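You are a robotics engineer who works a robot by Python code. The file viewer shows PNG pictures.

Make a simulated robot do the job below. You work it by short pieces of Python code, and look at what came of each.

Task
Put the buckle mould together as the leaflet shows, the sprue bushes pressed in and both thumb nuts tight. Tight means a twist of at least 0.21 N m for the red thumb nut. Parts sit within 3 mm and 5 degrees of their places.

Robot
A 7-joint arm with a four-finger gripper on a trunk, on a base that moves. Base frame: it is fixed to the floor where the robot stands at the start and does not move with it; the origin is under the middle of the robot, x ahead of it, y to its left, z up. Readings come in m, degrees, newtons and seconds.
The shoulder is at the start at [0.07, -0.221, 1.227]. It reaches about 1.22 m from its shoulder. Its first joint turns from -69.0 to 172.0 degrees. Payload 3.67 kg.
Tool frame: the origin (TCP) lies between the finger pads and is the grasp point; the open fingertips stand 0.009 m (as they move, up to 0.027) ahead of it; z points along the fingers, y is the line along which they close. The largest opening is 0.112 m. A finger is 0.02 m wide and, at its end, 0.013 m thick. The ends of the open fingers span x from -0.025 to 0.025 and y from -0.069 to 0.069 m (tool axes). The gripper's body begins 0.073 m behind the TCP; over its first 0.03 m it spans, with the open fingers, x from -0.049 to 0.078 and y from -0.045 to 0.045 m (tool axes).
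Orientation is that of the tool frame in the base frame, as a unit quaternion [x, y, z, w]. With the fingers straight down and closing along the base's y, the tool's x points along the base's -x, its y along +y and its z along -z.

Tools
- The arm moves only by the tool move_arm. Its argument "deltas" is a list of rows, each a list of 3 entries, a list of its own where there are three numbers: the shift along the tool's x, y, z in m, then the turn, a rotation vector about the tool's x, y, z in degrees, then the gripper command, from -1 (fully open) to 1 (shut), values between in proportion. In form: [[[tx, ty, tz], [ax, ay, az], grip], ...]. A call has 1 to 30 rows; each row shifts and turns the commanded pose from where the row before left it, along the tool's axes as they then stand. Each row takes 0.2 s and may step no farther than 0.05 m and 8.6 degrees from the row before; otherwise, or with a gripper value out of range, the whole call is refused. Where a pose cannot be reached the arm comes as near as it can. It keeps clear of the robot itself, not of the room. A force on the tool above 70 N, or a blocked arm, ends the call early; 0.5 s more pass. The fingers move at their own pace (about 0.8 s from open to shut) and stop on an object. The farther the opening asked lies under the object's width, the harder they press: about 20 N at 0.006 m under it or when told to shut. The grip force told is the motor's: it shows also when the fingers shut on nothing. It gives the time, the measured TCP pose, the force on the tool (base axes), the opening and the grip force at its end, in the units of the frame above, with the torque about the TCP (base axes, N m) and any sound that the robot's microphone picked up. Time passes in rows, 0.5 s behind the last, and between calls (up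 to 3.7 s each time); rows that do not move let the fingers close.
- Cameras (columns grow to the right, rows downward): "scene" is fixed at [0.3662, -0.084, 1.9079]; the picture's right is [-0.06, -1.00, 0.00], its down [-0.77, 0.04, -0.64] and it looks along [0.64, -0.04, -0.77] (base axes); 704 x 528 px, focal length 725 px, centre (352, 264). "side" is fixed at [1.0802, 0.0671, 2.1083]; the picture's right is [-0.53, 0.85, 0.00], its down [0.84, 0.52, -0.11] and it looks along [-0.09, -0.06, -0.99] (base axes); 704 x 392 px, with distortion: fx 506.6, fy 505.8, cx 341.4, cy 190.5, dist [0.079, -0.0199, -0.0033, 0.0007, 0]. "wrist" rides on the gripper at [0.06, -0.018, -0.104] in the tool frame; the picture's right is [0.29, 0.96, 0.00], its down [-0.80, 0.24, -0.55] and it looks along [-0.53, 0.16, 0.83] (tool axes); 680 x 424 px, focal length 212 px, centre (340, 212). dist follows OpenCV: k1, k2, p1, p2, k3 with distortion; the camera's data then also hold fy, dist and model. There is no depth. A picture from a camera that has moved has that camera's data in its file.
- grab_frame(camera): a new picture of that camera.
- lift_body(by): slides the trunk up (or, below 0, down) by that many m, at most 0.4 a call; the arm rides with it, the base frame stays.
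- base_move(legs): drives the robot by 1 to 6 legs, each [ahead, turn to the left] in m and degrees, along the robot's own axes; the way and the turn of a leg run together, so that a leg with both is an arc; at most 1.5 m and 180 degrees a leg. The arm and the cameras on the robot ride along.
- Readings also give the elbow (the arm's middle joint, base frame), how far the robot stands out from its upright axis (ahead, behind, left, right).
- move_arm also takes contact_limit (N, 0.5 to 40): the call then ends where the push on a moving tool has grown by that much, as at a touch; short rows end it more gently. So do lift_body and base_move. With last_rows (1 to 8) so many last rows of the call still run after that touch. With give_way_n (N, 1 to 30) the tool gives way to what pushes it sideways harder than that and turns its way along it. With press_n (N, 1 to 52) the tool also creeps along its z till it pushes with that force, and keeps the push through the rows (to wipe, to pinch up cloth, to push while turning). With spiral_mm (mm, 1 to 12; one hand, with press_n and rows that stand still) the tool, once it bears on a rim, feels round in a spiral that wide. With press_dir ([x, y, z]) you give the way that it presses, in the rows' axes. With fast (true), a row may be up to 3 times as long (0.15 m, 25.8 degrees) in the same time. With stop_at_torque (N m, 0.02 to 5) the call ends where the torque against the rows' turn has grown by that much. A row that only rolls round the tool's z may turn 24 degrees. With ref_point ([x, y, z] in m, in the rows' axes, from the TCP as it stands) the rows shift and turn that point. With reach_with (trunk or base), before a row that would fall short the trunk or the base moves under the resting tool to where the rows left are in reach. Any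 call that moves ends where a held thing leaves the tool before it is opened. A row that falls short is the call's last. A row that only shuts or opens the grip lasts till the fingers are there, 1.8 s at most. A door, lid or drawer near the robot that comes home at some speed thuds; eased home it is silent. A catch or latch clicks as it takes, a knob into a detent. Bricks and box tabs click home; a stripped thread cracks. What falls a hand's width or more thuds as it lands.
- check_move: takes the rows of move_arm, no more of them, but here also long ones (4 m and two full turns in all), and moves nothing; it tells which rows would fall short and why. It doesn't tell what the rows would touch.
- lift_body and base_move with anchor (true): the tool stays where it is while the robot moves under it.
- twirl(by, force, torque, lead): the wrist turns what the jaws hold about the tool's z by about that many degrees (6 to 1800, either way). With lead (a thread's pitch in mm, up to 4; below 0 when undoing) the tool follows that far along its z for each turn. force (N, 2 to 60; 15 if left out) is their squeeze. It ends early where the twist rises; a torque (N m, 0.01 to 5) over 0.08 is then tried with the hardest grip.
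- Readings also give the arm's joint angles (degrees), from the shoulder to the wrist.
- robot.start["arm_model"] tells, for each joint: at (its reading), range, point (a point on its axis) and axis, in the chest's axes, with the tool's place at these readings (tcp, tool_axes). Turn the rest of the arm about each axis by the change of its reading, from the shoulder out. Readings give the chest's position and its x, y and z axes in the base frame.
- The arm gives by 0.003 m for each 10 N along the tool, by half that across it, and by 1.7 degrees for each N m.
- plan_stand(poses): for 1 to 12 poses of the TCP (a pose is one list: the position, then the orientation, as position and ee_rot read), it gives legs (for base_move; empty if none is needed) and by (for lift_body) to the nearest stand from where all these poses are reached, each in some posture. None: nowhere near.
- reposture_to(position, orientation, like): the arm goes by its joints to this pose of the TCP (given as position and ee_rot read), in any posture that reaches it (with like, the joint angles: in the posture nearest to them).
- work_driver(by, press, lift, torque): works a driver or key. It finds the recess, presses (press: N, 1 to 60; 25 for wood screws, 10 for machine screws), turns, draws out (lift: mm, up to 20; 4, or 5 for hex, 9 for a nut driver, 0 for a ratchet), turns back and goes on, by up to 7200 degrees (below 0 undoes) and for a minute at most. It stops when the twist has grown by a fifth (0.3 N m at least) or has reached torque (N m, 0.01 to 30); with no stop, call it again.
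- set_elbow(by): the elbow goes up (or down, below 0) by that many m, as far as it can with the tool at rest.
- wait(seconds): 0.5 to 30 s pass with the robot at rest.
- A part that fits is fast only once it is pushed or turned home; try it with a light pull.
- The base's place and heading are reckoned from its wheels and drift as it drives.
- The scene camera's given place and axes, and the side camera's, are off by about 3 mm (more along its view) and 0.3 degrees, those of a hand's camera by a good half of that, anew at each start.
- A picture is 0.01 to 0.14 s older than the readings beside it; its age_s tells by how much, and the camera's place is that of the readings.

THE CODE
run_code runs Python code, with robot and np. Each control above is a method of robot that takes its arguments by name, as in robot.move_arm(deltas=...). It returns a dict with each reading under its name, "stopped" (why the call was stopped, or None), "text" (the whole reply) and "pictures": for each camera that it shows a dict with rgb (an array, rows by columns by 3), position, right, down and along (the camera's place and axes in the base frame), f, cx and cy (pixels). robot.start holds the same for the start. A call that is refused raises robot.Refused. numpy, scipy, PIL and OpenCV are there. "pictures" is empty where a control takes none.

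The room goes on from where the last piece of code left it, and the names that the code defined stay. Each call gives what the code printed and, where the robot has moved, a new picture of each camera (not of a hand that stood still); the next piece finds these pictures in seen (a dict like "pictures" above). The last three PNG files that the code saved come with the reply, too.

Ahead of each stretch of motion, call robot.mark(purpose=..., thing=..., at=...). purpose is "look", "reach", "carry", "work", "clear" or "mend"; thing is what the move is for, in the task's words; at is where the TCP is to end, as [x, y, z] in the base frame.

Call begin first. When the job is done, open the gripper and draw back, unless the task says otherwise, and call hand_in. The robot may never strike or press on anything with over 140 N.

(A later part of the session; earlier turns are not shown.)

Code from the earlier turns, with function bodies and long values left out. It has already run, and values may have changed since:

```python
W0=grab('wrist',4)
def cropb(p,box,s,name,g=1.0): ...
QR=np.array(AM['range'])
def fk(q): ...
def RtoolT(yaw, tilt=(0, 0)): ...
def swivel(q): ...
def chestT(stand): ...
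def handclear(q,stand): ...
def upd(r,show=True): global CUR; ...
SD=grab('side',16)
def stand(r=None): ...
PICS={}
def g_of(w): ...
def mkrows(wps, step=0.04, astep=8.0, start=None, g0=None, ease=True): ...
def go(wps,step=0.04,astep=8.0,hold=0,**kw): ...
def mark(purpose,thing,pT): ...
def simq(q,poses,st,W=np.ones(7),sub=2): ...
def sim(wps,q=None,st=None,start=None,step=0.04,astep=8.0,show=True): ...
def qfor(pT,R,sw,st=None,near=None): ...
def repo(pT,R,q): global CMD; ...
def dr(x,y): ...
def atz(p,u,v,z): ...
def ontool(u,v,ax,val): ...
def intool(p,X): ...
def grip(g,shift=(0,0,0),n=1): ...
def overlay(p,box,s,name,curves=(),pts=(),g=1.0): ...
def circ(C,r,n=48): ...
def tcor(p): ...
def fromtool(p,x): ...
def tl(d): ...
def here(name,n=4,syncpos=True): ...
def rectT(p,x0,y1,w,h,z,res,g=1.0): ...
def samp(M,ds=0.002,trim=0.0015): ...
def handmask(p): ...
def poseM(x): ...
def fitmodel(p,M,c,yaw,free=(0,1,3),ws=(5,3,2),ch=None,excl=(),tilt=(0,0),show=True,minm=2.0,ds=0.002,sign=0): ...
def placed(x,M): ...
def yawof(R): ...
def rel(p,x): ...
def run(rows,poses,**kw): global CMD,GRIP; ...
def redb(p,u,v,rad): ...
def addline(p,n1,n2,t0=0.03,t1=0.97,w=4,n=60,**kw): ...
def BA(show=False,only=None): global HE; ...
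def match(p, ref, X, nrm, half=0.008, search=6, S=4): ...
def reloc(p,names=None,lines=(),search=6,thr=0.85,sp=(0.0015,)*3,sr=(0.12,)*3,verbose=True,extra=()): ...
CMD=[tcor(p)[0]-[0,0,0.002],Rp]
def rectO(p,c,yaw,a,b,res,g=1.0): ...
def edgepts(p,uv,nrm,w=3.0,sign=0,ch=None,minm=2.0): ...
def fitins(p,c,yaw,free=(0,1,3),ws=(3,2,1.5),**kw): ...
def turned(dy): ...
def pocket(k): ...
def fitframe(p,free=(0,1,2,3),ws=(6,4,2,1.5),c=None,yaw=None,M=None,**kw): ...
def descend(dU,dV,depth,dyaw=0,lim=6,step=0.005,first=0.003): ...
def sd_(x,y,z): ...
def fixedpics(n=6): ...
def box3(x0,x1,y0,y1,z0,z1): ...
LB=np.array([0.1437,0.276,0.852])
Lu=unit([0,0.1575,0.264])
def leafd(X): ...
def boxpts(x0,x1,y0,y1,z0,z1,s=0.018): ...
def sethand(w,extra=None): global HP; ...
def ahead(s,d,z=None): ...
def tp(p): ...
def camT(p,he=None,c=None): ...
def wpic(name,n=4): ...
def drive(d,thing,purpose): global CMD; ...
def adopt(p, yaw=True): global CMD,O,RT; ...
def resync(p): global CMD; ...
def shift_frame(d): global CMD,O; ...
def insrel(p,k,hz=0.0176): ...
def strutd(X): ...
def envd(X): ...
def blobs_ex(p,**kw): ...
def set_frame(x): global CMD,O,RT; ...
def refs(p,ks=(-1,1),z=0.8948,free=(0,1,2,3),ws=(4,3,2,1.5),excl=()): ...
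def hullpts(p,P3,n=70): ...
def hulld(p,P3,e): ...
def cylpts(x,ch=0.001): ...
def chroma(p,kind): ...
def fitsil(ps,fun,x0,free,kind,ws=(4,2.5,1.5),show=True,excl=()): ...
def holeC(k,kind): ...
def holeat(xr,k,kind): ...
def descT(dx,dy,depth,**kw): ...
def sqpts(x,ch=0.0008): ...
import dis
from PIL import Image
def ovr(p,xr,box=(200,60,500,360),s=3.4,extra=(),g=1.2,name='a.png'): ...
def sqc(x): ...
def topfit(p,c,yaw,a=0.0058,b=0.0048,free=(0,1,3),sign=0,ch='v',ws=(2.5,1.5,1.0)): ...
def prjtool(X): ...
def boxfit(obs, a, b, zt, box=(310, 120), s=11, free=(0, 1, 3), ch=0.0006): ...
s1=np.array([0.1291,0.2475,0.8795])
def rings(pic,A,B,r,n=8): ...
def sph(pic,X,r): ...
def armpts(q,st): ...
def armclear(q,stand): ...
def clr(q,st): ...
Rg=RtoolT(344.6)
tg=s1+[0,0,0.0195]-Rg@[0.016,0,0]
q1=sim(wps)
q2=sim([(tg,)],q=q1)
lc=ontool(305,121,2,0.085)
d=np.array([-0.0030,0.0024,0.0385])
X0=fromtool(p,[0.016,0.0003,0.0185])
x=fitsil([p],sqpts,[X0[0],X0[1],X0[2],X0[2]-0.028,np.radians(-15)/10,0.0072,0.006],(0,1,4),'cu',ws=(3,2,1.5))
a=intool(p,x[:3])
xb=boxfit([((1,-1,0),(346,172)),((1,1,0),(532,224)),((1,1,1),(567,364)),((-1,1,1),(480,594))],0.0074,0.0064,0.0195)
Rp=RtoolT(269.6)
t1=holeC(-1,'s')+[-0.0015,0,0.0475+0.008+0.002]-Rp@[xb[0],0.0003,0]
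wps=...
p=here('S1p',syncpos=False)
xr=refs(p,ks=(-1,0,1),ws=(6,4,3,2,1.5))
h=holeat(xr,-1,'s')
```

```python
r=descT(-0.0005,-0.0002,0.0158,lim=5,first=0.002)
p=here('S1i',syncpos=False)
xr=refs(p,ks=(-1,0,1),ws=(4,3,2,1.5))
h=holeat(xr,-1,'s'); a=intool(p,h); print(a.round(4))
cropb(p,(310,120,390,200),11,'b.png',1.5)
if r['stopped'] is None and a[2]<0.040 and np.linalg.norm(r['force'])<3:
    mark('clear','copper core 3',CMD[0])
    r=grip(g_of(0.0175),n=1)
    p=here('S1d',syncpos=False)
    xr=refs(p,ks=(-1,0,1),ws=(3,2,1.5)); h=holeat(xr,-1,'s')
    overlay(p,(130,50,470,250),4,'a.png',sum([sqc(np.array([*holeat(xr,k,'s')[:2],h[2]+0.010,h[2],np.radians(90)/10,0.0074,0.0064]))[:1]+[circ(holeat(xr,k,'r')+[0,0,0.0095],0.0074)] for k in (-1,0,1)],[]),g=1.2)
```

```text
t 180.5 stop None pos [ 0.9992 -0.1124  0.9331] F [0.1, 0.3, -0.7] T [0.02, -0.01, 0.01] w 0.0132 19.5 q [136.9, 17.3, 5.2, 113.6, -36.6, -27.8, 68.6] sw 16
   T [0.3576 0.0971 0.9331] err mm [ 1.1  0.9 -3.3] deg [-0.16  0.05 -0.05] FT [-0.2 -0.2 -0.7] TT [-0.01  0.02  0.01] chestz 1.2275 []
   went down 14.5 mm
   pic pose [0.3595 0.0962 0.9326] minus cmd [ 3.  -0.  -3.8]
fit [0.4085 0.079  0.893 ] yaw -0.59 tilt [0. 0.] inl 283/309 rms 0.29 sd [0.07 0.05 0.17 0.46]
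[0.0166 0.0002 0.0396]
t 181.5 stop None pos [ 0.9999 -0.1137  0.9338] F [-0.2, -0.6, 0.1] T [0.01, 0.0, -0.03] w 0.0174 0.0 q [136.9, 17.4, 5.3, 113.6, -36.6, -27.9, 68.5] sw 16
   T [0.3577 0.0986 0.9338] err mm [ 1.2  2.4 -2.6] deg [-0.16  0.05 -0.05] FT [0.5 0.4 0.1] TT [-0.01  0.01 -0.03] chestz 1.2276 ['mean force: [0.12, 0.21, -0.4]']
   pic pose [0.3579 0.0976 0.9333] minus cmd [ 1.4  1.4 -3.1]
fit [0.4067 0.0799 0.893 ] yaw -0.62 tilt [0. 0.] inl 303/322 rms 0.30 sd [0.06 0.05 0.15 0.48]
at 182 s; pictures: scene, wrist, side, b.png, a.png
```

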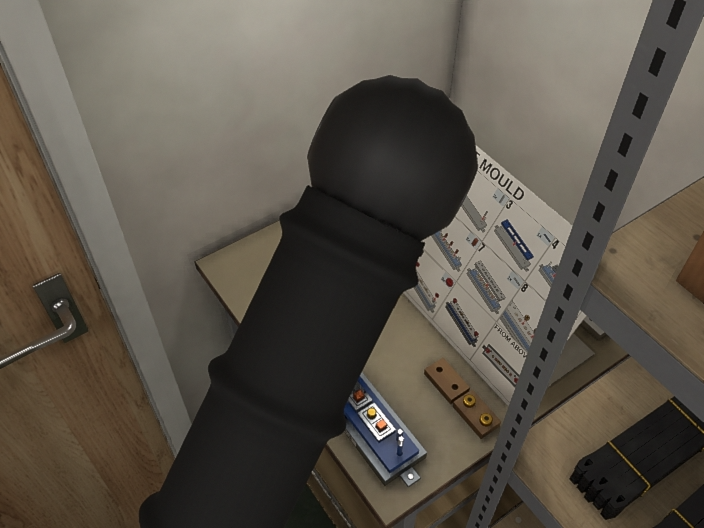

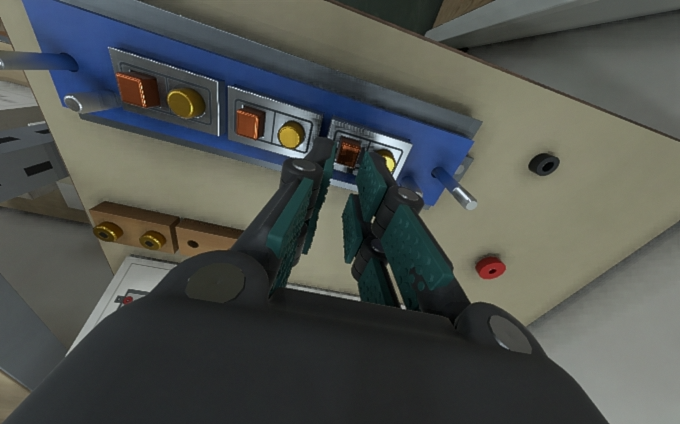

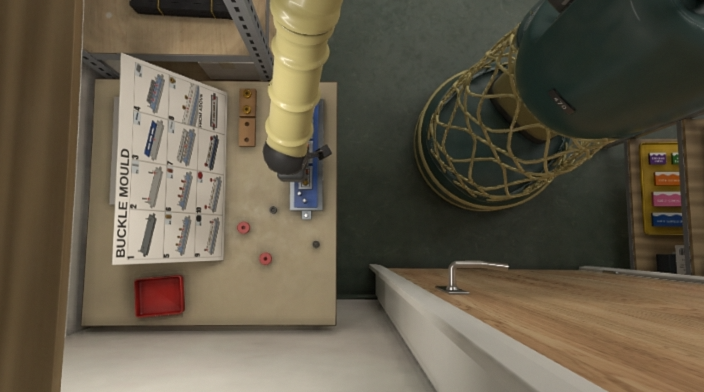

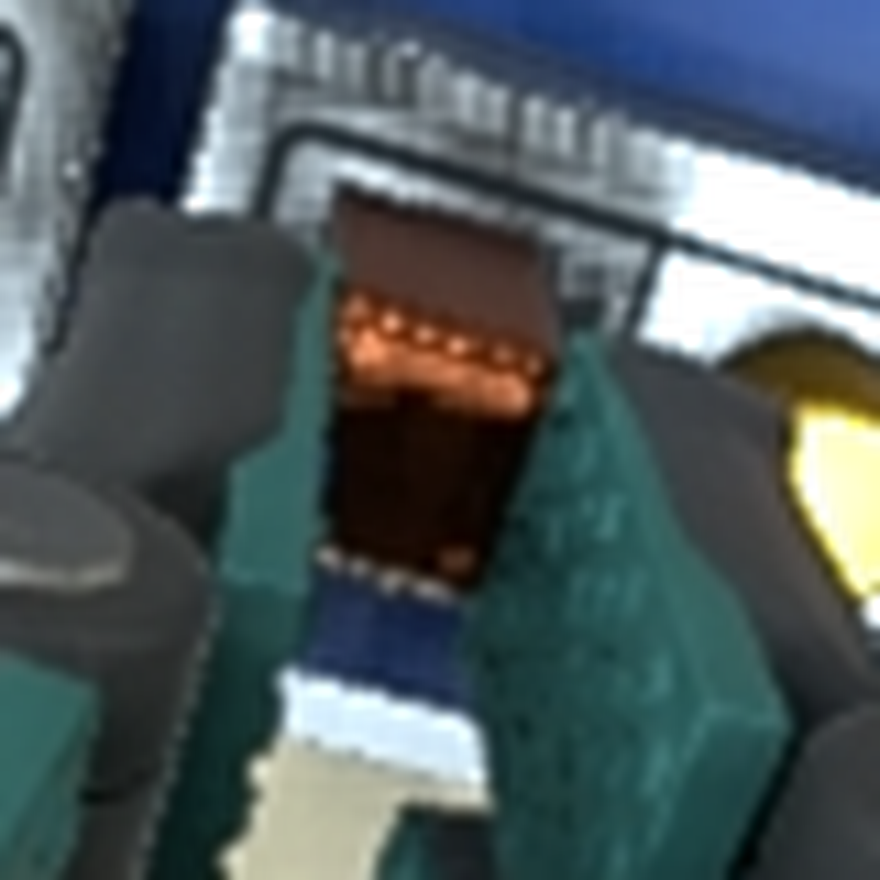

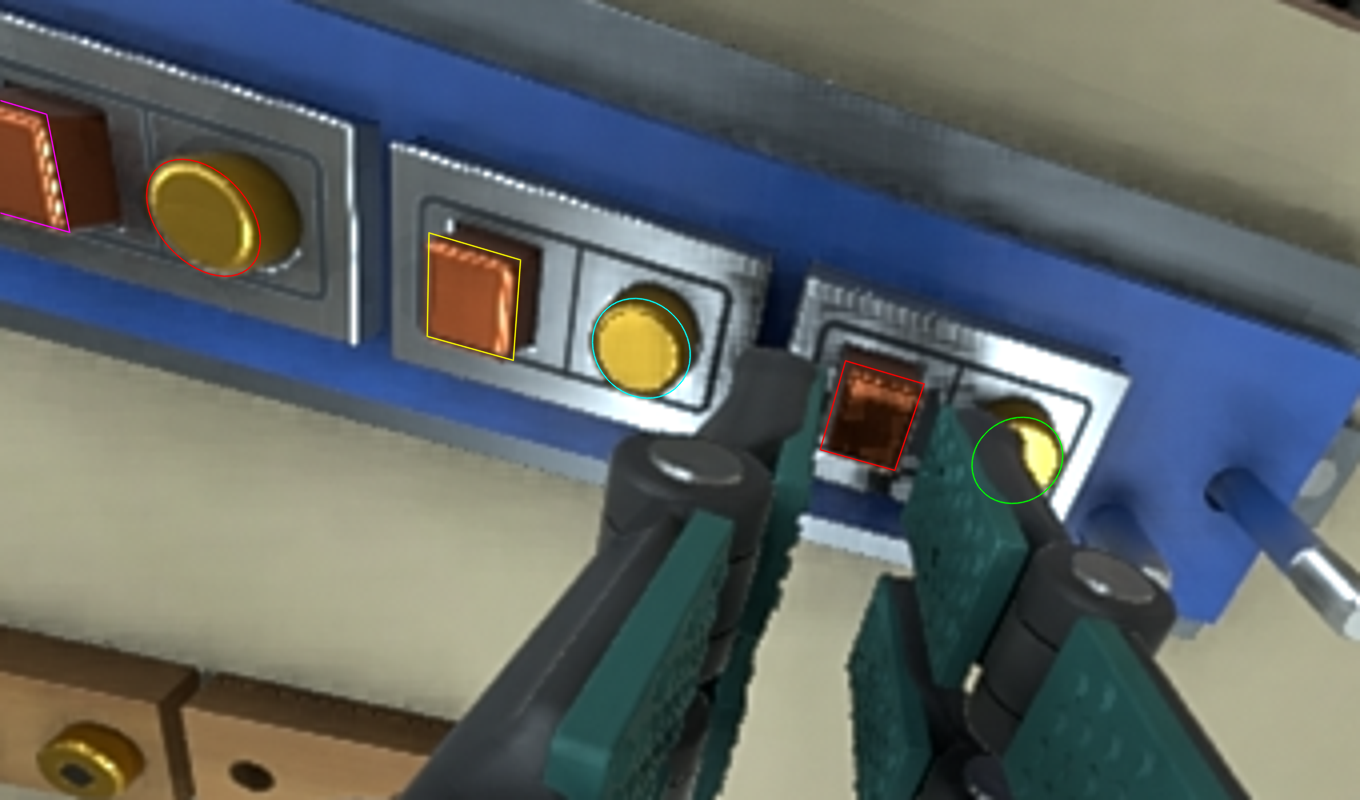

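```python
ims=[]
for n in ('I3h','I3g','C3h'):
    ims.append(np.array(rectT(PICS[n],0.26,0.58,0.31,0.10,0.865,0.00025,g=2.2)))
ims.append(np.array(rectT(PICS['S3d'],0.252,0.13,0.31,0.10,0.9047,0.00025,g=1.2)))
Image.fromarray(np.uint8(np.vstack(ims))).save('a.png')
```

```text
at 182 s; pictures: a.png
```

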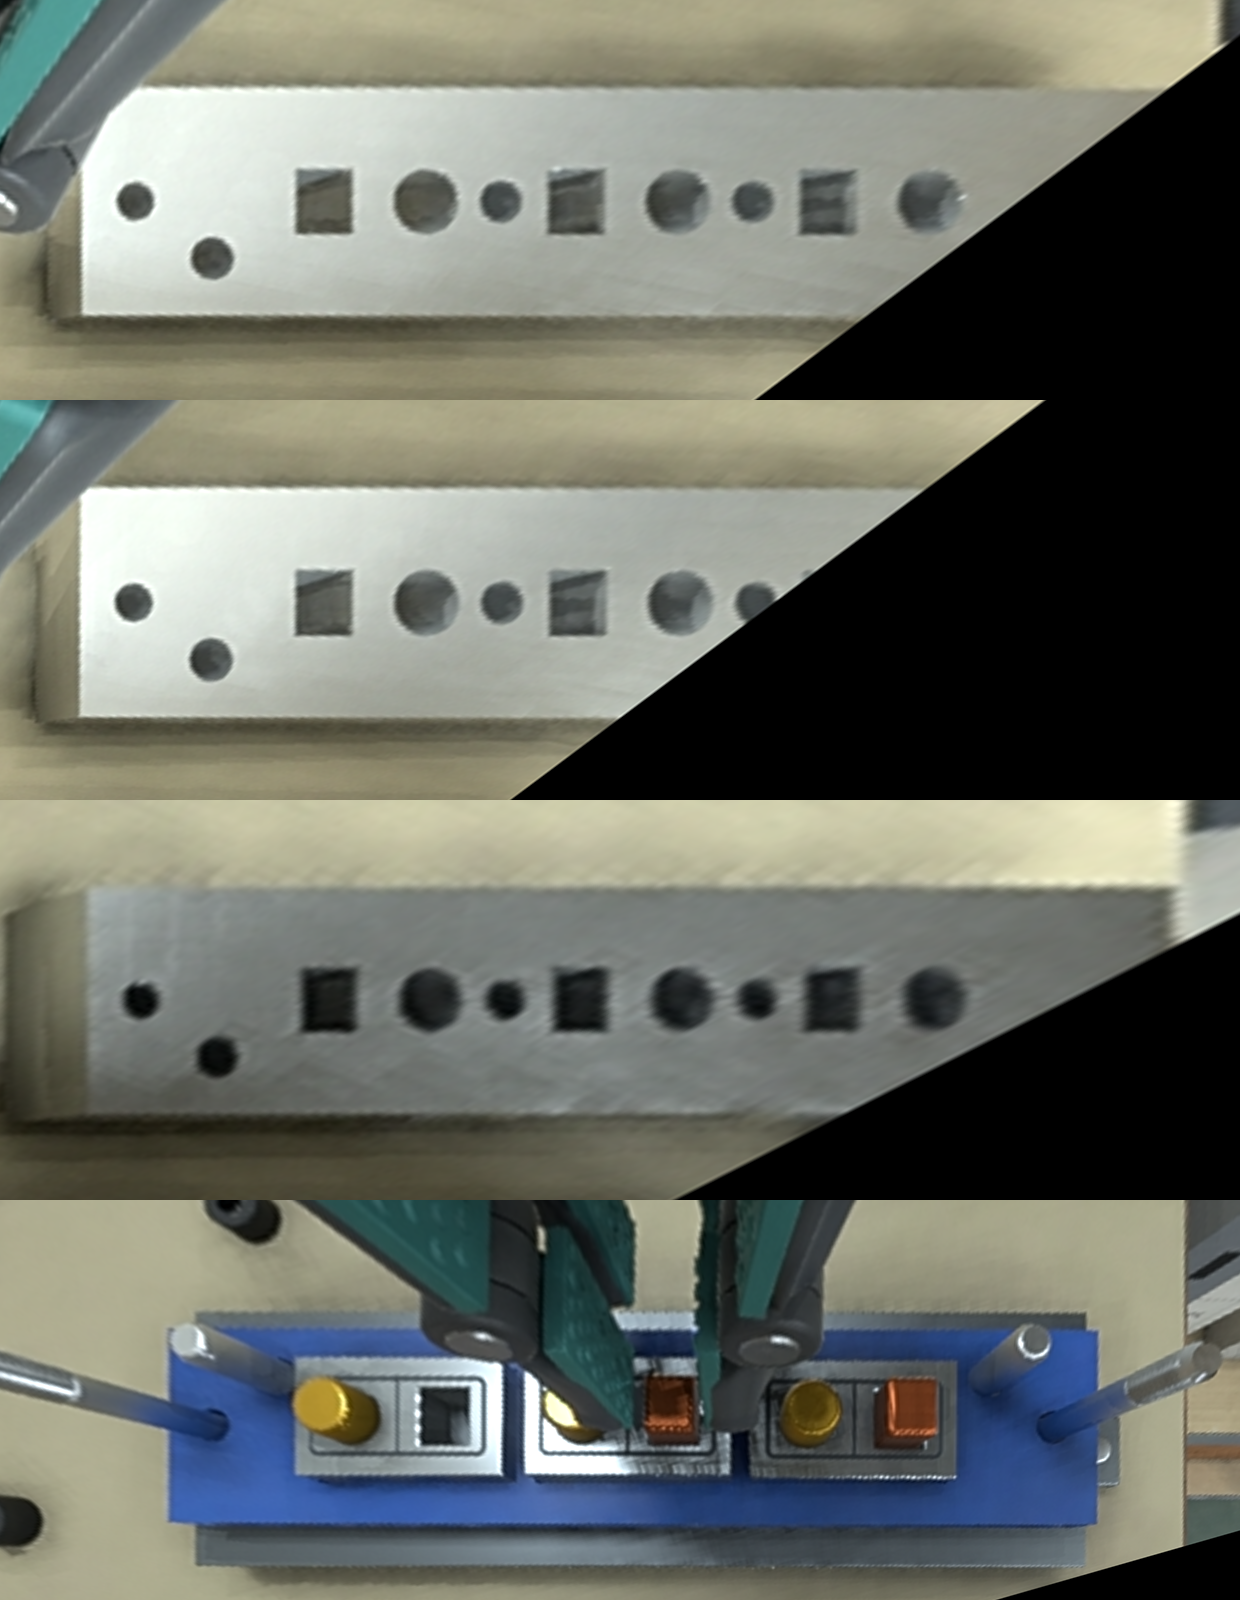

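```python
def simanchor(q,st0,d,n=12,show=True):
    c,Rch=chestT(st0); p,R,_,_=fk(q); pose=(Rch@p+c,Rch@R); res=[]
    for s in np.linspace(0,d,n+1)[1:]:
        st=ahead(st0,s); q=simq(q,[pose],st,sub=1)[-1]; res.append((clr(q,st)[0],swivel(q)))
    if show: print('anchor',{k:min(r[0][k] for r in res) for k in res[0][0]},'sw %.0f'%res[-1][1],q.round(0))
    return q,st
def simc(wps,q,st,**kw):
    c,Rch=chestT(st); p,R,_,_=fk(q); rows,poses=mkrows(wps,start=(Rch@p+c,Rch@R),**kw); qs=simq(q,poses,st); cs=[clr(x,st)[0] for x in qs]
    ch=min(handclear(x,st) for x in qs); lim=min(np.minimum(x-QR[:,0],QR[:,1]-x).min() for x in qs)
    print('path n=%d'%len(rows),{k:min(c[k] for c in cs) for k in cs[0]},'hand %d %s lim %.0f sw %.0f'%(ch[0]*1e3,ch[1],lim,swivel(qs[-1])),qs[-1].round(0)); return qs[-1]
sF=stand(); q0=np.array(CUR['joint angles']); R180=RtoolT(180)
for zh in (0.93,0.95,0.97):
    sethand(0.075)
    wA=[(CMD[0]+[0,0,0.03],),(np.array([0.37,0.16,1.04]),RtoolT(250)),(np.array([0.40,0.33,1.16]),RtoolT(205)),(np.array([0.41,0.42,1.175]),RtoolT(188)),(np.array([0.4145,0.50,1.17]),R180),(np.array([0.4145,0.53,1.11]),),(np.array([0.4145,0.535,zh]),)]
    q1=simc(wA,q0,sF); q2,sB=simanchor(q1,sF,0.23); q3=simc([(np.array([0.4145,0.53,0.876]),)],q2,sB); print()
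```

```text
path n=41 {'rw': 56, 'rack': -45, 'leaf': 19, 'shelf': 91} hand 0 door lim 17 sw 49 [108.  54. -25.  41. -32. -22.  95.]
anchor {'rw': 56, 'rack': -64, 'leaf': 23, 'shelf': 156} sw 59 [136.  80. -40.  92. -52. -31. 117.]
path n=2 {'rw': 58, 'rack': -64, 'leaf': 8, 'shelf': 165} hand 37 strut lim 36 sw 56 [131.  80. -40.  92. -52. -36. 117.]

path n=40 {'rw': 56, 'rack': -45, 'leaf': 36, 'shelf': 92} hand 0 door lim 17 sw 50 [110.  54. -25.  41. -32. -20.  95.]
anchor {'rw': 56, 'rack': -64, 'leaf': 40, 'shelf': 149} sw 61 [138.  81. -40.  93. -52. -29. 117.]
path n=3 {'rw': 57, 'rack': -64, 'leaf': 8, 'shelf': 157} hand 37 strut lim 34 sw 56 [131.  80. -40.  92. -52. -36. 117.]

path n=40 {'rw': 56, 'rack': -45, 'leaf': 53, 'shelf': 91} hand 0 door lim 17 sw 50 [112.  54. -26.  42. -32. -19.  96.]
anchor {'rw': 56, 'rack': -64, 'leaf': 57, 'shelf': 143} sw 62 [140.  81. -40.  93. -52. -27. 117.]
path n=4 {'rw': 56, 'rack': -64, 'leaf': 8, 'shelf': 151} hand 37 strut lim 31 sw 56 [131.  80. -40.  92. -52. -36. 117.]
at 182 s; pictures: none, as the robot has not moved
```

```python
print(CMD,q0,sF)
c_,Rch_=chestT(sF); pp,RR,_,_=fk(q0); print(Rch_@pp+c_,Rch_@RR)
rows,poses=mkrows(wA,start=(Rch_@pp+c_,Rch_@RR)); print(len(rows)); print(np.array([x[0] for x in poses]).round(3)[:12])
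```

```text
[array([0.3565, 0.0962, 0.9364]), array([[-0.007, -1.   ,  0.   ],
       [-1.   ,  0.007,  0.   ],
       [-0.   ,  0.   , -1.   ]])] [136.9  17.4   5.3 113.6 -36.6 -27.9  68.5] (np.float64(0.603831134639828), np.float64(-0.5882439555419207), np.float64(132.78854310498457), np.float64(1.2276000000000002))
[ 0.0939 -0.4175  1.1438] [[ 0.6795 -0.7337  0.0001]
 [-0.7337 -0.6795  0.0001]
 [ 0.     -0.0001 -1.    ]]
40
[[ 0.102 -0.401  1.138]
 [ 0.119 -0.368  1.127]
 [ 0.136 -0.334  1.115]
 [ 0.153 -0.301  1.104]
 [ 0.17  -0.268  1.092]
 [ 0.187 -0.235  1.081]
 [ 0.204 -0.202  1.069]
 [ 0.221 -0.168  1.058]
 [ 0.238 -0.135  1.046]
 [ 0.255 -0.102  1.035]
 [ 0.272 -0.069  1.023]
 [ 0.289 -0.036  1.012]]
at 182 s; pictures: none, as the robot has not moved
```

```python
q0=np.array(robot.start['arm_model']['at'])
import types
def gnames(co):
    s=set(i.argval for i in dis.get_instructions(co) if i.opname=='LOAD_GLOBAL')
    for k in co.co_consts:
        if isinstance(k,types.CodeType): s|=gnames(k)
    return s
used=set()
for n_,f_ in list(globals().items()):
    if isinstance(f_,types.FunctionType) and f_.__globals__ is globals(): used|=gnames(f_.__code__)
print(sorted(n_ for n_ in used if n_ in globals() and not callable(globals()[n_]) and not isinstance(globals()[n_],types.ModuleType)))
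qc=np.array(CUR['joint angles']); pp,RR,_,_=fk(qc); print(Rch_@pp+c_)
for zh in (0.93,0.95,0.97):
    sethand(0.075)
    wA=[(CMD[0]+[0,0,0.03],),(np.array([0.37,0.16,1.04]),RtoolT(250)),(np.array([0.40,0.33,1.16]),RtoolT(205)),(np.array([0.41,0.42,1.175]),RtoolT(188)),(np.array([0.4145,0.50,1.17]),R180),(np.array([0.4145,0.53,1.11]),),(np.array([0.4145,0.535,zh]),)]
    qa=simc(wA,qc,sF); qb,sB=simanchor(qa,sF,0.23); qd=simc([(np.array([0.4145,0.53,0.876]),)],qb,sB); print()
```

```text
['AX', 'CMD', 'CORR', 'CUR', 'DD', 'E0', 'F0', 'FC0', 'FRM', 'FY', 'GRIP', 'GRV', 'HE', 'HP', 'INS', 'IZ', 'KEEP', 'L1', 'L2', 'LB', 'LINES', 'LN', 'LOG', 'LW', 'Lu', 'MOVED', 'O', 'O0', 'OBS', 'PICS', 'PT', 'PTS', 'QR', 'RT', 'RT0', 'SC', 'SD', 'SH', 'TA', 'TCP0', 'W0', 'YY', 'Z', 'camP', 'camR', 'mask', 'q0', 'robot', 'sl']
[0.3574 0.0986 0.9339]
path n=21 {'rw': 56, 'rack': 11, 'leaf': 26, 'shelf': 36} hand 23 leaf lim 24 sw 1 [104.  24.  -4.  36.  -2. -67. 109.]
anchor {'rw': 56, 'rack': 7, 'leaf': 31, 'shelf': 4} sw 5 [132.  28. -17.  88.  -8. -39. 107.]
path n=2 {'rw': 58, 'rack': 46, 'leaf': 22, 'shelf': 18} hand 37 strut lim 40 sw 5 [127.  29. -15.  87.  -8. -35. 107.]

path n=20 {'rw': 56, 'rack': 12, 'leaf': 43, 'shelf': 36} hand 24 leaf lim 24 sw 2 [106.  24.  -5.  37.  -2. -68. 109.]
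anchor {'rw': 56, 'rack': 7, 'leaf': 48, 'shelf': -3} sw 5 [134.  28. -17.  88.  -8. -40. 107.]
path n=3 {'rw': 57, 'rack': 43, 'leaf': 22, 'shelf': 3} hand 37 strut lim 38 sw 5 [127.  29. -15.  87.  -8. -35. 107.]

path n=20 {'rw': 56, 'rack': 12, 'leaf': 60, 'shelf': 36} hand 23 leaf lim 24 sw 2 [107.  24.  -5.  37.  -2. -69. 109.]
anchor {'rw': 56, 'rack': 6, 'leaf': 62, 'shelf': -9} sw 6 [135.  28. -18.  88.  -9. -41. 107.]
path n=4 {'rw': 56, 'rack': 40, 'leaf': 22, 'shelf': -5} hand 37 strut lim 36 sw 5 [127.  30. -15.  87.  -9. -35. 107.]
at 182 s; pictures: none, as the robot has not moved
```

```python
sethand(0.074)
qa=simc([(CMD[0]+[0,0.002,0.035],)],qc,sF)
def jsim(qa,qb,st):
    qs=[qa+(qb-qa)*t for t in np.linspace(0,1,21)]; cs=[clr(x,st)[0] for x in qs]; ch=min(handclear(x,st) for x in qs); c,Rch=chestT(st)
    print('joint',{k:min(c_[k] for c_ in cs) for k in cs[0]},'hand %d %s'%(ch[0]*1e3,ch[1]),np.array([Rch@fk(x)[0]+c for x in qs[::4]]).round(3).tolist())
for P1 in ([0.41,0.40,1.175],[0.4145,0.46,1.19]):
  for sw in (-15,-22):
    qb=qfor(P1,R180,sw,sF,qa); jsim(qa,qb,sF)
    q3=simc([(np.array([0.4145,0.505,1.17]),),(np.array([0.4145,0.53,1.11]),),(np.array([0.4145,0.537,0.935]),)],qb,sF)
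    q4,sB=simanchor(q3,sF,0.23); q5=simc([(np.array([0.4145,0.53,0.876]),)],q4,sB); print()
```

```text
path n=1 {'rw': 492, 'rack': 106, 'leaf': 251, 'shelf': 178} hand 175 leaf lim 29 sw 18 [141.  18.   6. 114. -36. -31.  68.]
joint {'rw': 191, 'rack': 94, 'leaf': 108, 'shelf': 47} hand -2 leaf [[0.357, 0.098, 0.971], [0.384, 0.177, 0.985], [0.407, 0.246, 1.013], [0.421, 0.307, 1.055], [0.422, 0.359, 1.11], [0.41, 0.4, 1.175]]
path n=10 {'rw': 54, 'rack': 48, 'leaf': 28, 'shelf': 46} hand 27 leaf lim 32 sw -18 [103.  19. -22.  35.  19. -68. 102.]
anchor {'rw': 54, 'rack': 56, 'leaf': 33, 'shelf': 14} sw -11 [128.  18. -27.  88.  17. -40.  89.]
path n=2 {'rw': 57, 'rack': 120, 'leaf': 19, 'shelf': 25} hand 38 strut lim 42 sw -11 [123.  20. -25.  88.  18. -36.  88.]

joint {'rw': 191, 'rack': 100, 'leaf': 102, 'shelf': 53} hand -2 leaf [[0.357, 0.098, 0.971], [0.393, 0.177, 0.98], [0.42, 0.246, 1.006], [0.434, 0.307, 1.049], [0.431, 0.359, 1.106], [0.41, 0.4, 1.175]]
path n=10 {'rw': 54, 'rack': 60, 'leaf': 27, 'shelf': 53} hand 27 leaf lim 28 sw -25 [102.  17. -29.  35.  26. -69. 100.]
anchor {'rw': 54, 'rack': 72, 'leaf': 32, 'shelf': 24} sw -17 [126.  15. -31.  88.  26. -42.  83.]
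path n=2 {'rw': 57, 'rack': 144, 'leaf': 17, 'shelf': 35} hand 38 strut lim 39 sw -16 [122.  17. -28.  88.  27. -37.  82.]

joint {'rw': 131, 'rack': 74, 'leaf': 77, 'shelf': 42} hand -2 leaf [[0.357, 0.098, 0.971], [0.384, 0.198, 0.985], [0.409, 0.285, 1.015], [0.426, 0.358, 1.061], [0.429, 0.418, 1.12], [0.414, 0.46, 1.19]]
path n=9 {'rw': 54, 'rack': 47, 'leaf': 28, 'shelf': 51} hand 29 leaf lim 33 sw -18 [103.  19. -22.  35.  19. -68. 102.]
anchor {'rw': 54, 'rack': 56, 'leaf': 33, 'shelf': 14} sw -11 [128.  18. -27.  88.  17. -40.  89.]
path n=2 {'rw': 57, 'rack': 119, 'leaf': 19, 'shelf': 25} hand 38 strut lim 42 sw -10 [124.  20. -25.  88.  18. -36.  88.]

joint {'rw': 131, 'rack': 81, 'leaf': 70, 'shelf': 48} hand -2 leaf [[0.357, 0.098, 0.971], [0.393, 0.199, 0.98], [0.424, 0.286, 1.009], [0.441, 0.36, 1.055], [0.439, 0.419, 1.117], [0.414, 0.46, 1.19]]
path n=9 {'rw': 54, 'rack': 60, 'leaf': 27, 'shelf': 57} hand 29 leaf lim 33 sw -24 [102.  17. -28.  35.  26. -69. 100.]
anchor {'rw': 54, 'rack': 72, 'leaf': 32, 'shelf': 24} sw -17 [126.  15. -31.  88.  26. -41.  83.]
path n=2 {'rw': 57, 'rack': 143, 'leaf': 17, 'shelf': 34} hand 38 strut lim 39 sw -16 [122.  17. -28.  88.  27. -37.  82.]
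at 182 s; pictures: none, as the robot has not moved
```

```python
o=camT(SD)[0]; print('side cam',o.round(3))
for z in (1.5,1.55,1.6,1.64,1.7,1.8): print(z,[atz(SD,u,v,z).round(3).tolist() for u,v in ((83,10),(73,200),(62,380))])
res=[]
for n_,pp in PICS.items():
    if 'rd' in pp and 'stand' in pp:
        qq=np.array(pp['rd']['joint angles']); cc,EE=clr(qq,pp['stand']); res.append((cc['shelf'],n_,EE.round(3).tolist()))
print(sorted(res)[:6])
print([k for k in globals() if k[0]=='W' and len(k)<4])
Image.fromarray(np.uint8(np.clip(W0['rgb'],0,255))).resize((1360,848)).save('a.png')
Image.fromarray(np.uint8(np.clip(PICS['F0']['rgb'],0,255))).resize((1360,848)).save('b.png')
```

```text
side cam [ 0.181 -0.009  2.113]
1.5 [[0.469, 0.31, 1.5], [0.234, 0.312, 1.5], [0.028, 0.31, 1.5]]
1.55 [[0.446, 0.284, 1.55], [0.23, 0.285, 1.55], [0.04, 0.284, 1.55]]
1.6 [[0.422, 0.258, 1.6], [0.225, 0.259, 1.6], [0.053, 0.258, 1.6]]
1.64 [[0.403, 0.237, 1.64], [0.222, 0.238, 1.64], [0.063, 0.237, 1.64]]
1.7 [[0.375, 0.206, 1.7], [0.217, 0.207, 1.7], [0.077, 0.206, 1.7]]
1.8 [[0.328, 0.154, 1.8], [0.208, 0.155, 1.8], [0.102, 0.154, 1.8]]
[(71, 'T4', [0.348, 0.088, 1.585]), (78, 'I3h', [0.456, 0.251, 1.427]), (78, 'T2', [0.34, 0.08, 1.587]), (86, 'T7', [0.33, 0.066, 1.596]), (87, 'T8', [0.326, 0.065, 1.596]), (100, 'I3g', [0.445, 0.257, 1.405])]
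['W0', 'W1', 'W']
at 182 s; pictures: a.png, b.png
```

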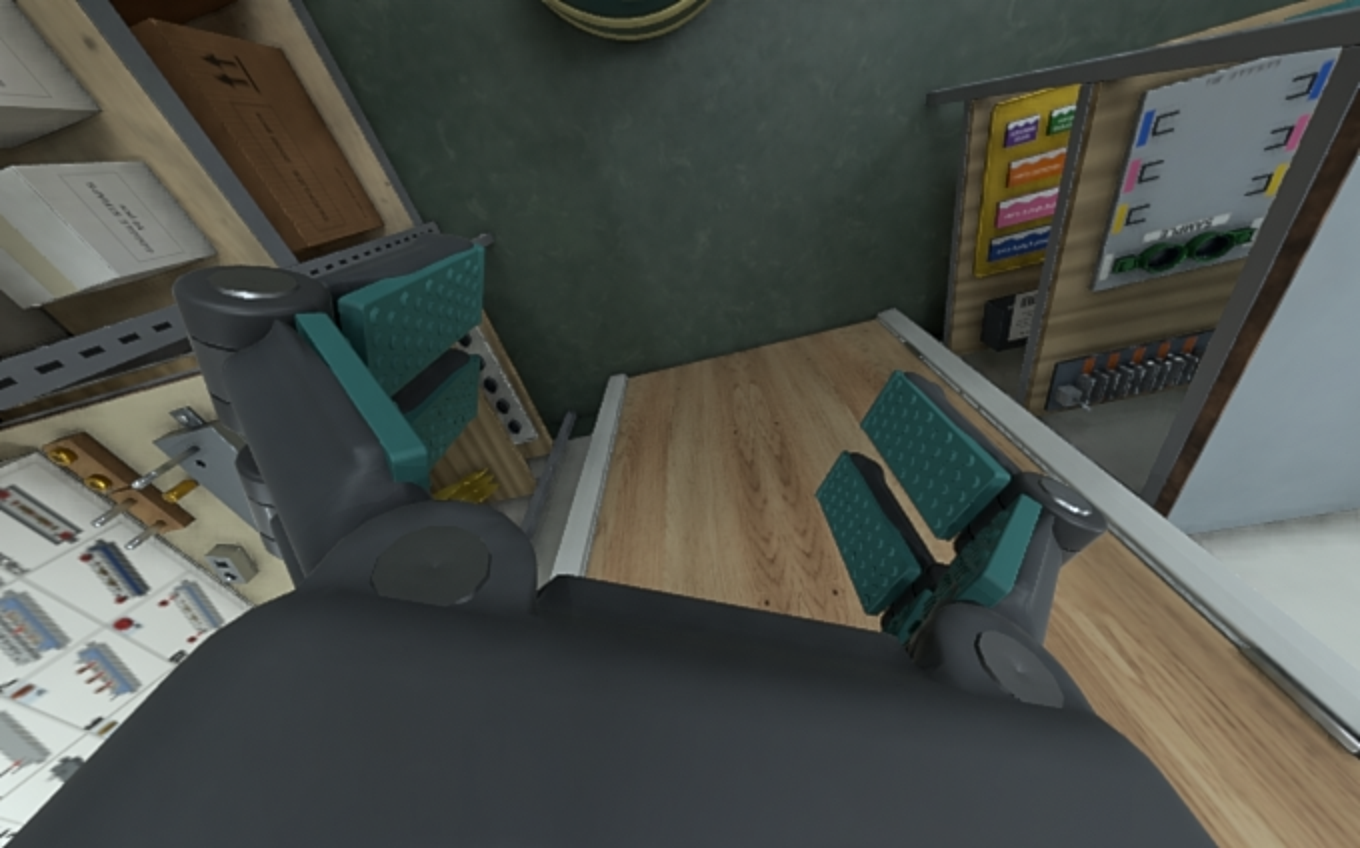

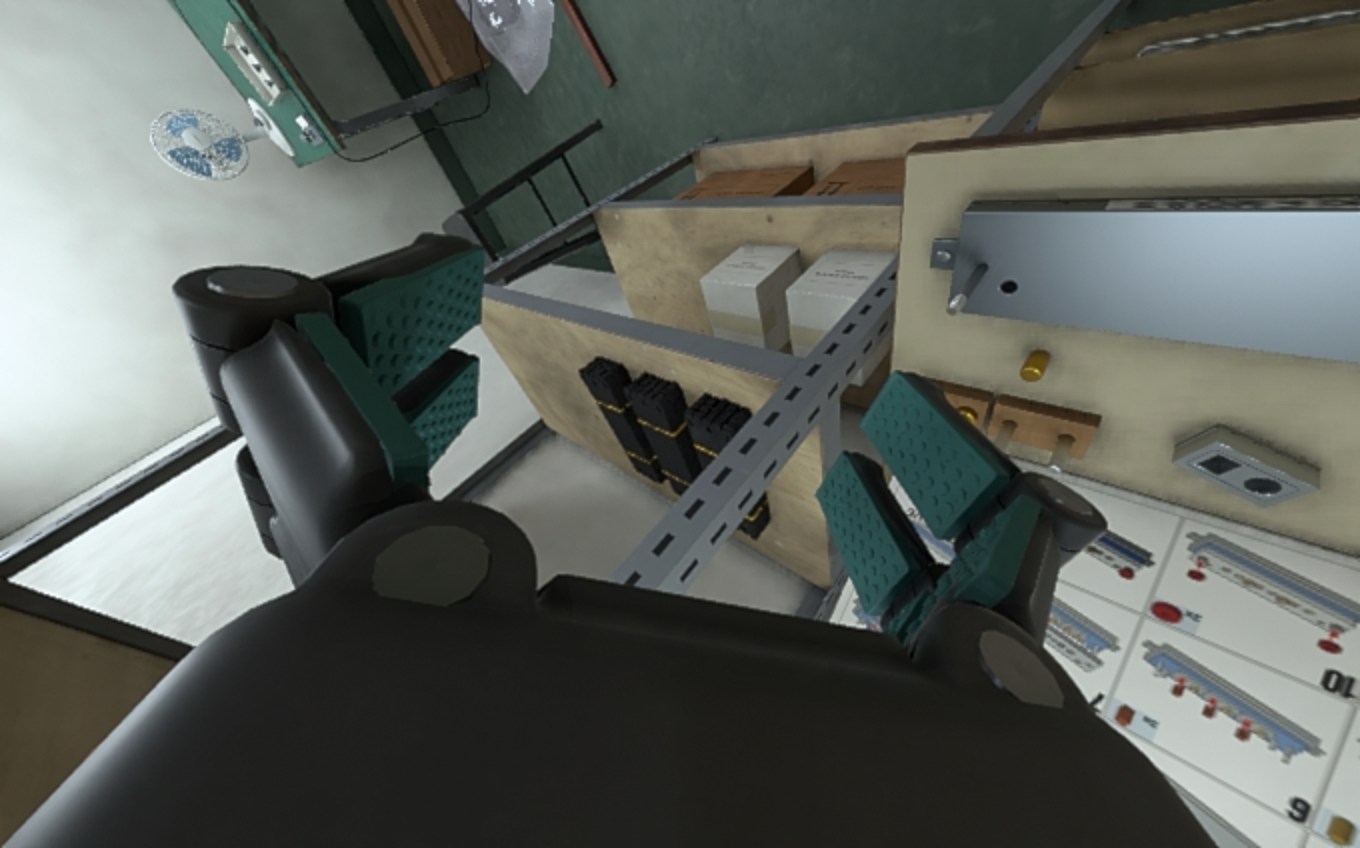

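```python
sethand(0.074)
P1=np.array([0.40,0.25,1.12]); qa=simc([(CMD[0]+[0,0.002,0.035],)],qc,sF)
wB=[(np.array([0.405,0.37,1.17]),None,g_of(0.074)),(np.array([0.41,0.44,1.178]),),(np.array([0.4145,0.505,1.168]),),(np.array([0.4145,0.533,1.11]),),(np.array([0.4145,0.535,0.94]),)]
for sw in (-12,-16,-20):
    qb=qfor(P1,R180,sw,sF,qa); print(qb.round(0)); jsim(qa,qb,sF)
    q3=simc(wB,qb,sF); q4,sB=simanchor(q3,sF,0.205); q5=simc([(np.array([0.4145,0.53,0.879]),)],q4,sB); print()
```

```text
path n=1 {'rw': 492, 'rack': 106, 'leaf': 251, 'shelf': 178} hand 175 leaf lim 29 sw 18 [141.  18.   6. 114. -36. -31.  68.]
[143.   1. -22.  96.  16. -50. 104.]
joint {'rw': 341, 'rack': 106, 'leaf': 194, 'shelf': 120} hand 95 leaf [[0.357, 0.098, 0.971], [0.379, 0.132, 0.985], [0.395, 0.164, 1.007], [0.404, 0.194, 1.037], [0.406, 0.223, 1.075], [0.4, 0.25, 1.12]]
path n=14 {'rw': 56, 'rack': 44, 'leaf': 33, 'shelf': 44} hand 25 leaf lim 25 sw -15 [104.  20. -20.  36.  16. -68. 103.]
anchor {'rw': 56, 'rack': 49, 'leaf': 37, 'shelf': 26} sw -9 [127.  19. -25.  84.  13. -42.  93.]
path n=3 {'rw': 57, 'rack': 105, 'leaf': 18, 'shelf': 31} hand 38 strut lim 43 sw -9 [123.  21. -23.  84.  14. -38.  92.]

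[142.  -2. -24.  96.  21. -51. 101.]
joint {'rw': 341, 'rack': 106, 'leaf': 192, 'shelf': 124} hand 95 leaf [[0.357, 0.098, 0.971], [0.382, 0.131, 0.982], [0.401, 0.163, 1.003], [0.41, 0.193, 1.033], [0.409, 0.222, 1.072], [0.4, 0.25, 1.12]]
path n=14 {'rw': 56, 'rack': 52, 'leaf': 32, 'shelf': 47} hand 25 leaf lim 22 sw -19 [103.  18. -23.  36.  20. -68. 102.]
anchor {'rw': 56, 'rack': 59, 'leaf': 36, 'shelf': 32} sw -13 [126.  17. -27.  84.  19. -43.  89.]
path n=3 {'rw': 57, 'rack': 120, 'leaf': 17, 'shelf': 36} hand 38 strut lim 41 sw -12 [122.  19. -25.  84.  20. -38.  89.]

[141.  -4. -27.  96.  25. -52.  97.]
joint {'rw': 341, 'rack': 106, 'leaf': 190, 'shelf': 128} hand 94 leaf [[0.357, 0.098, 0.971], [0.386, 0.131, 0.98], [0.407, 0.161, 1.0], [0.416, 0.191, 1.03], [0.413, 0.221, 1.07], [0.4, 0.25, 1.12]]
path n=14 {'rw': 56, 'rack': 59, 'leaf': 31, 'shelf': 51} hand 25 leaf lim 20 sw -23 [103.  17. -27.  36.  24. -69. 101.]
anchor {'rw': 56, 'rack': 69, 'leaf': 35, 'shelf': 38} sw -16 [125.  15. -30.  84.  24. -43.  86.]
path n=3 {'rw': 57, 'rack': 135, 'leaf': 16, 'shelf': 42} hand 38 strut lim 39 sw -16 [121.  17. -27.  84.  25. -39.  85.]
at 182 s; pictures: none, as the robot has not moved
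```

```python
mark('clear','copper core 3',CMD[0]+[0,0,0.035])
r=go([(CMD[0]+[0,0.002,0.035],)])
mark('reach','top plate',np.array([0.4145,0.535,0.94]))
qb=qfor(P1,R180,-20,stand()); r=repo(P1,R180,qb)
p=here('P0',syncpos=False)
qc=np.array(CUR['joint angles']); q3=simc(wB,qc,stand()); q4,sB=simanchor(q3,stand(),0.205)
overlay(p,(0,0,680,424),2,'a.png',[np.array([LB+Lu*0.3075,LB+Lu*0.3075+[0.422,0,0],LB+[0.422,0,0],LB,LB+Lu*0.3075])],g=1.0)
```

```text
t 182.2 stop None pos [ 0.9988 -0.1146  0.9694] F [0.4, 1.0, -0.6] T [-0.02, 0.02, -0.03] w 0.0174 0.0 q [140.6, 18.4, 5.7, 114.1, -35.8, -31.3, 67.6] sw 18
   T [0.3592 0.0987 0.9694] err mm [ 2.6  0.5 -2. ] deg [-0.21  0.15 -0.05] FT [-0.9 -0.6 -0.6] TT [ 0.01 -0.03 -0.03] chestz 1.2264 []
t 184.8 stop None pos [ 1.0477 -0.264   1.1201] F [-0.1, -0.5, 0.3] T [0.0, 0.0, 0.01] w 0.0174 0.1 q [141.0, -4.4, -27.3, 96.3, 25.4, -52.2, 97.0] sw -20
   T [0.3987 0.2508 1.1201] err [-1.3  0.8  0.1] [-0.17 -0.19  0.06] elbow [ 0.463 -0.141  1.612] [0.4215, 0.3316, 1.2282]
   pic pose [0.3975 0.2492 1.1207] minus cmd [-2.5 -0.8  0.7]
path n=14 {'rw': 55, 'rack': 60, 'leaf': 31, 'shelf': 51} hand 25 leaf lim 20 sw -23 [103.  17. -27.  36.  25. -69. 101.]
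anchor {'rw': 55, 'rack': 70, 'leaf': 35, 'shelf': 39} sw -16 [125.  15. -30.  84.  24. -44.  86.]
at 185 s; pictures: scene, wrist, side, a.png
```

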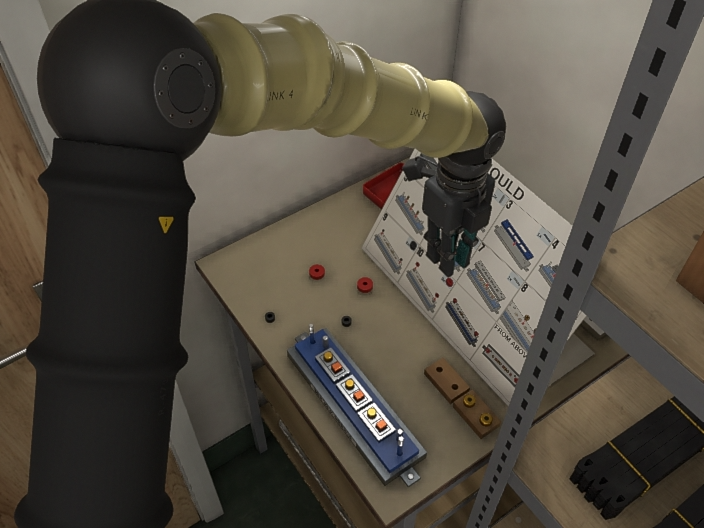

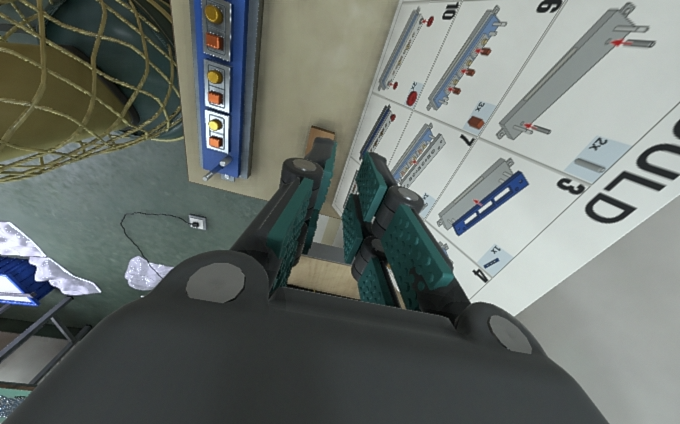

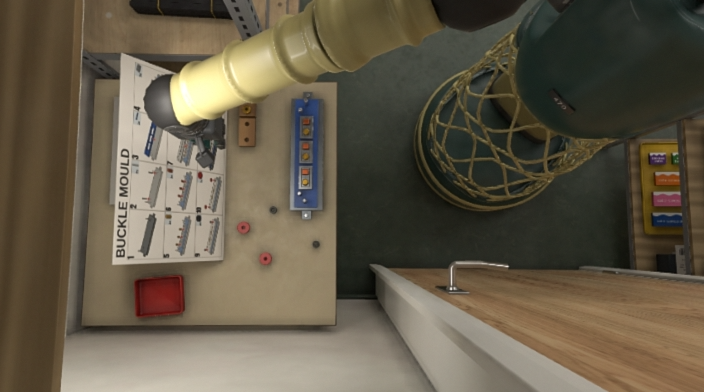

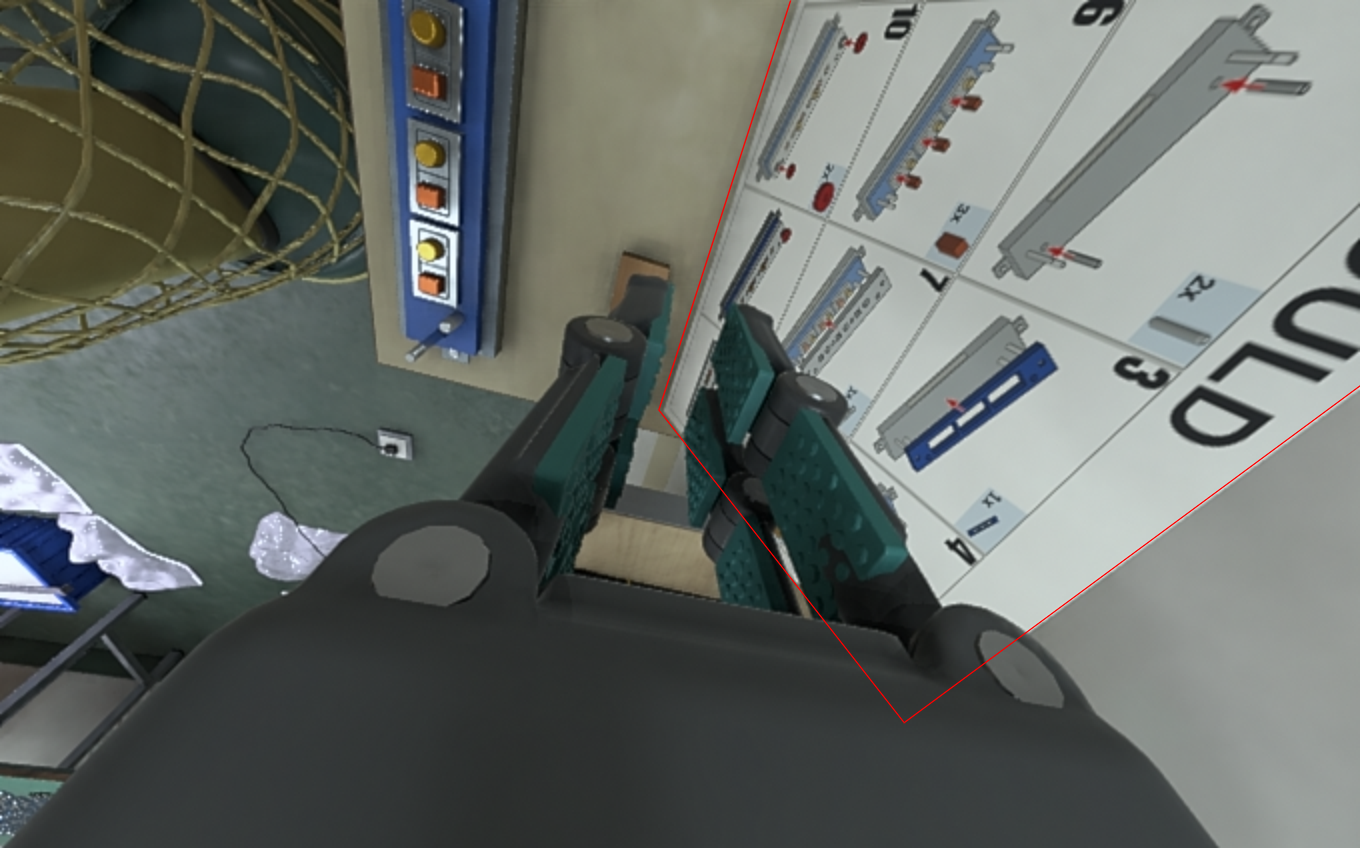

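```python
rows,poses=mkrows(wB); ck=robot.check_move(deltas=rows); print(ck['text'][:400])
r=go(wB)
p=here('P1',syncpos=False)
qc=np.array(CUR['joint angles']); print(clr(qc,stand())); q4,sB=simanchor(qc,stand(),0.205)
cropb(p,(0,0,680,424),2,'a.png',1.5)
```

```text
every row is in reach
t 188.2 stop None pos [ 1.1892 -0.5134  0.9394] F [0.0, 0.1, 0.1] T [0.01, -0.02, 0.0] w 0.0736 0.1 q [102.6, 17.6, -26.4, 35.7, 23.5, -69.1, 100.9] sw -22
   T [0.4144 0.5372 0.9394] err mm [-0.1  2.2 -0.6] deg [-0.06 -0.22  0.06] FT [-0.1 -0.1  0.1] TT [0.   0.02 0.  ] chestz 1.2282 []
   pic pose [0.4147 0.5343 0.9389] minus cmd [ 0.2 -0.7 -1.1]
({'rw': 54, 'rack': 57, 'leaf': 32, 'shelf': 226}, array([0.5154, 0.0871, 1.3035]))
anchor {'rw': 54, 'rack': 66, 'leaf': 37, 'shelf': 37} sw -16 [125.  16. -29.  84.  23. -44.  87.]
at 188 s; pictures: scene, wrist, side, a.png
```

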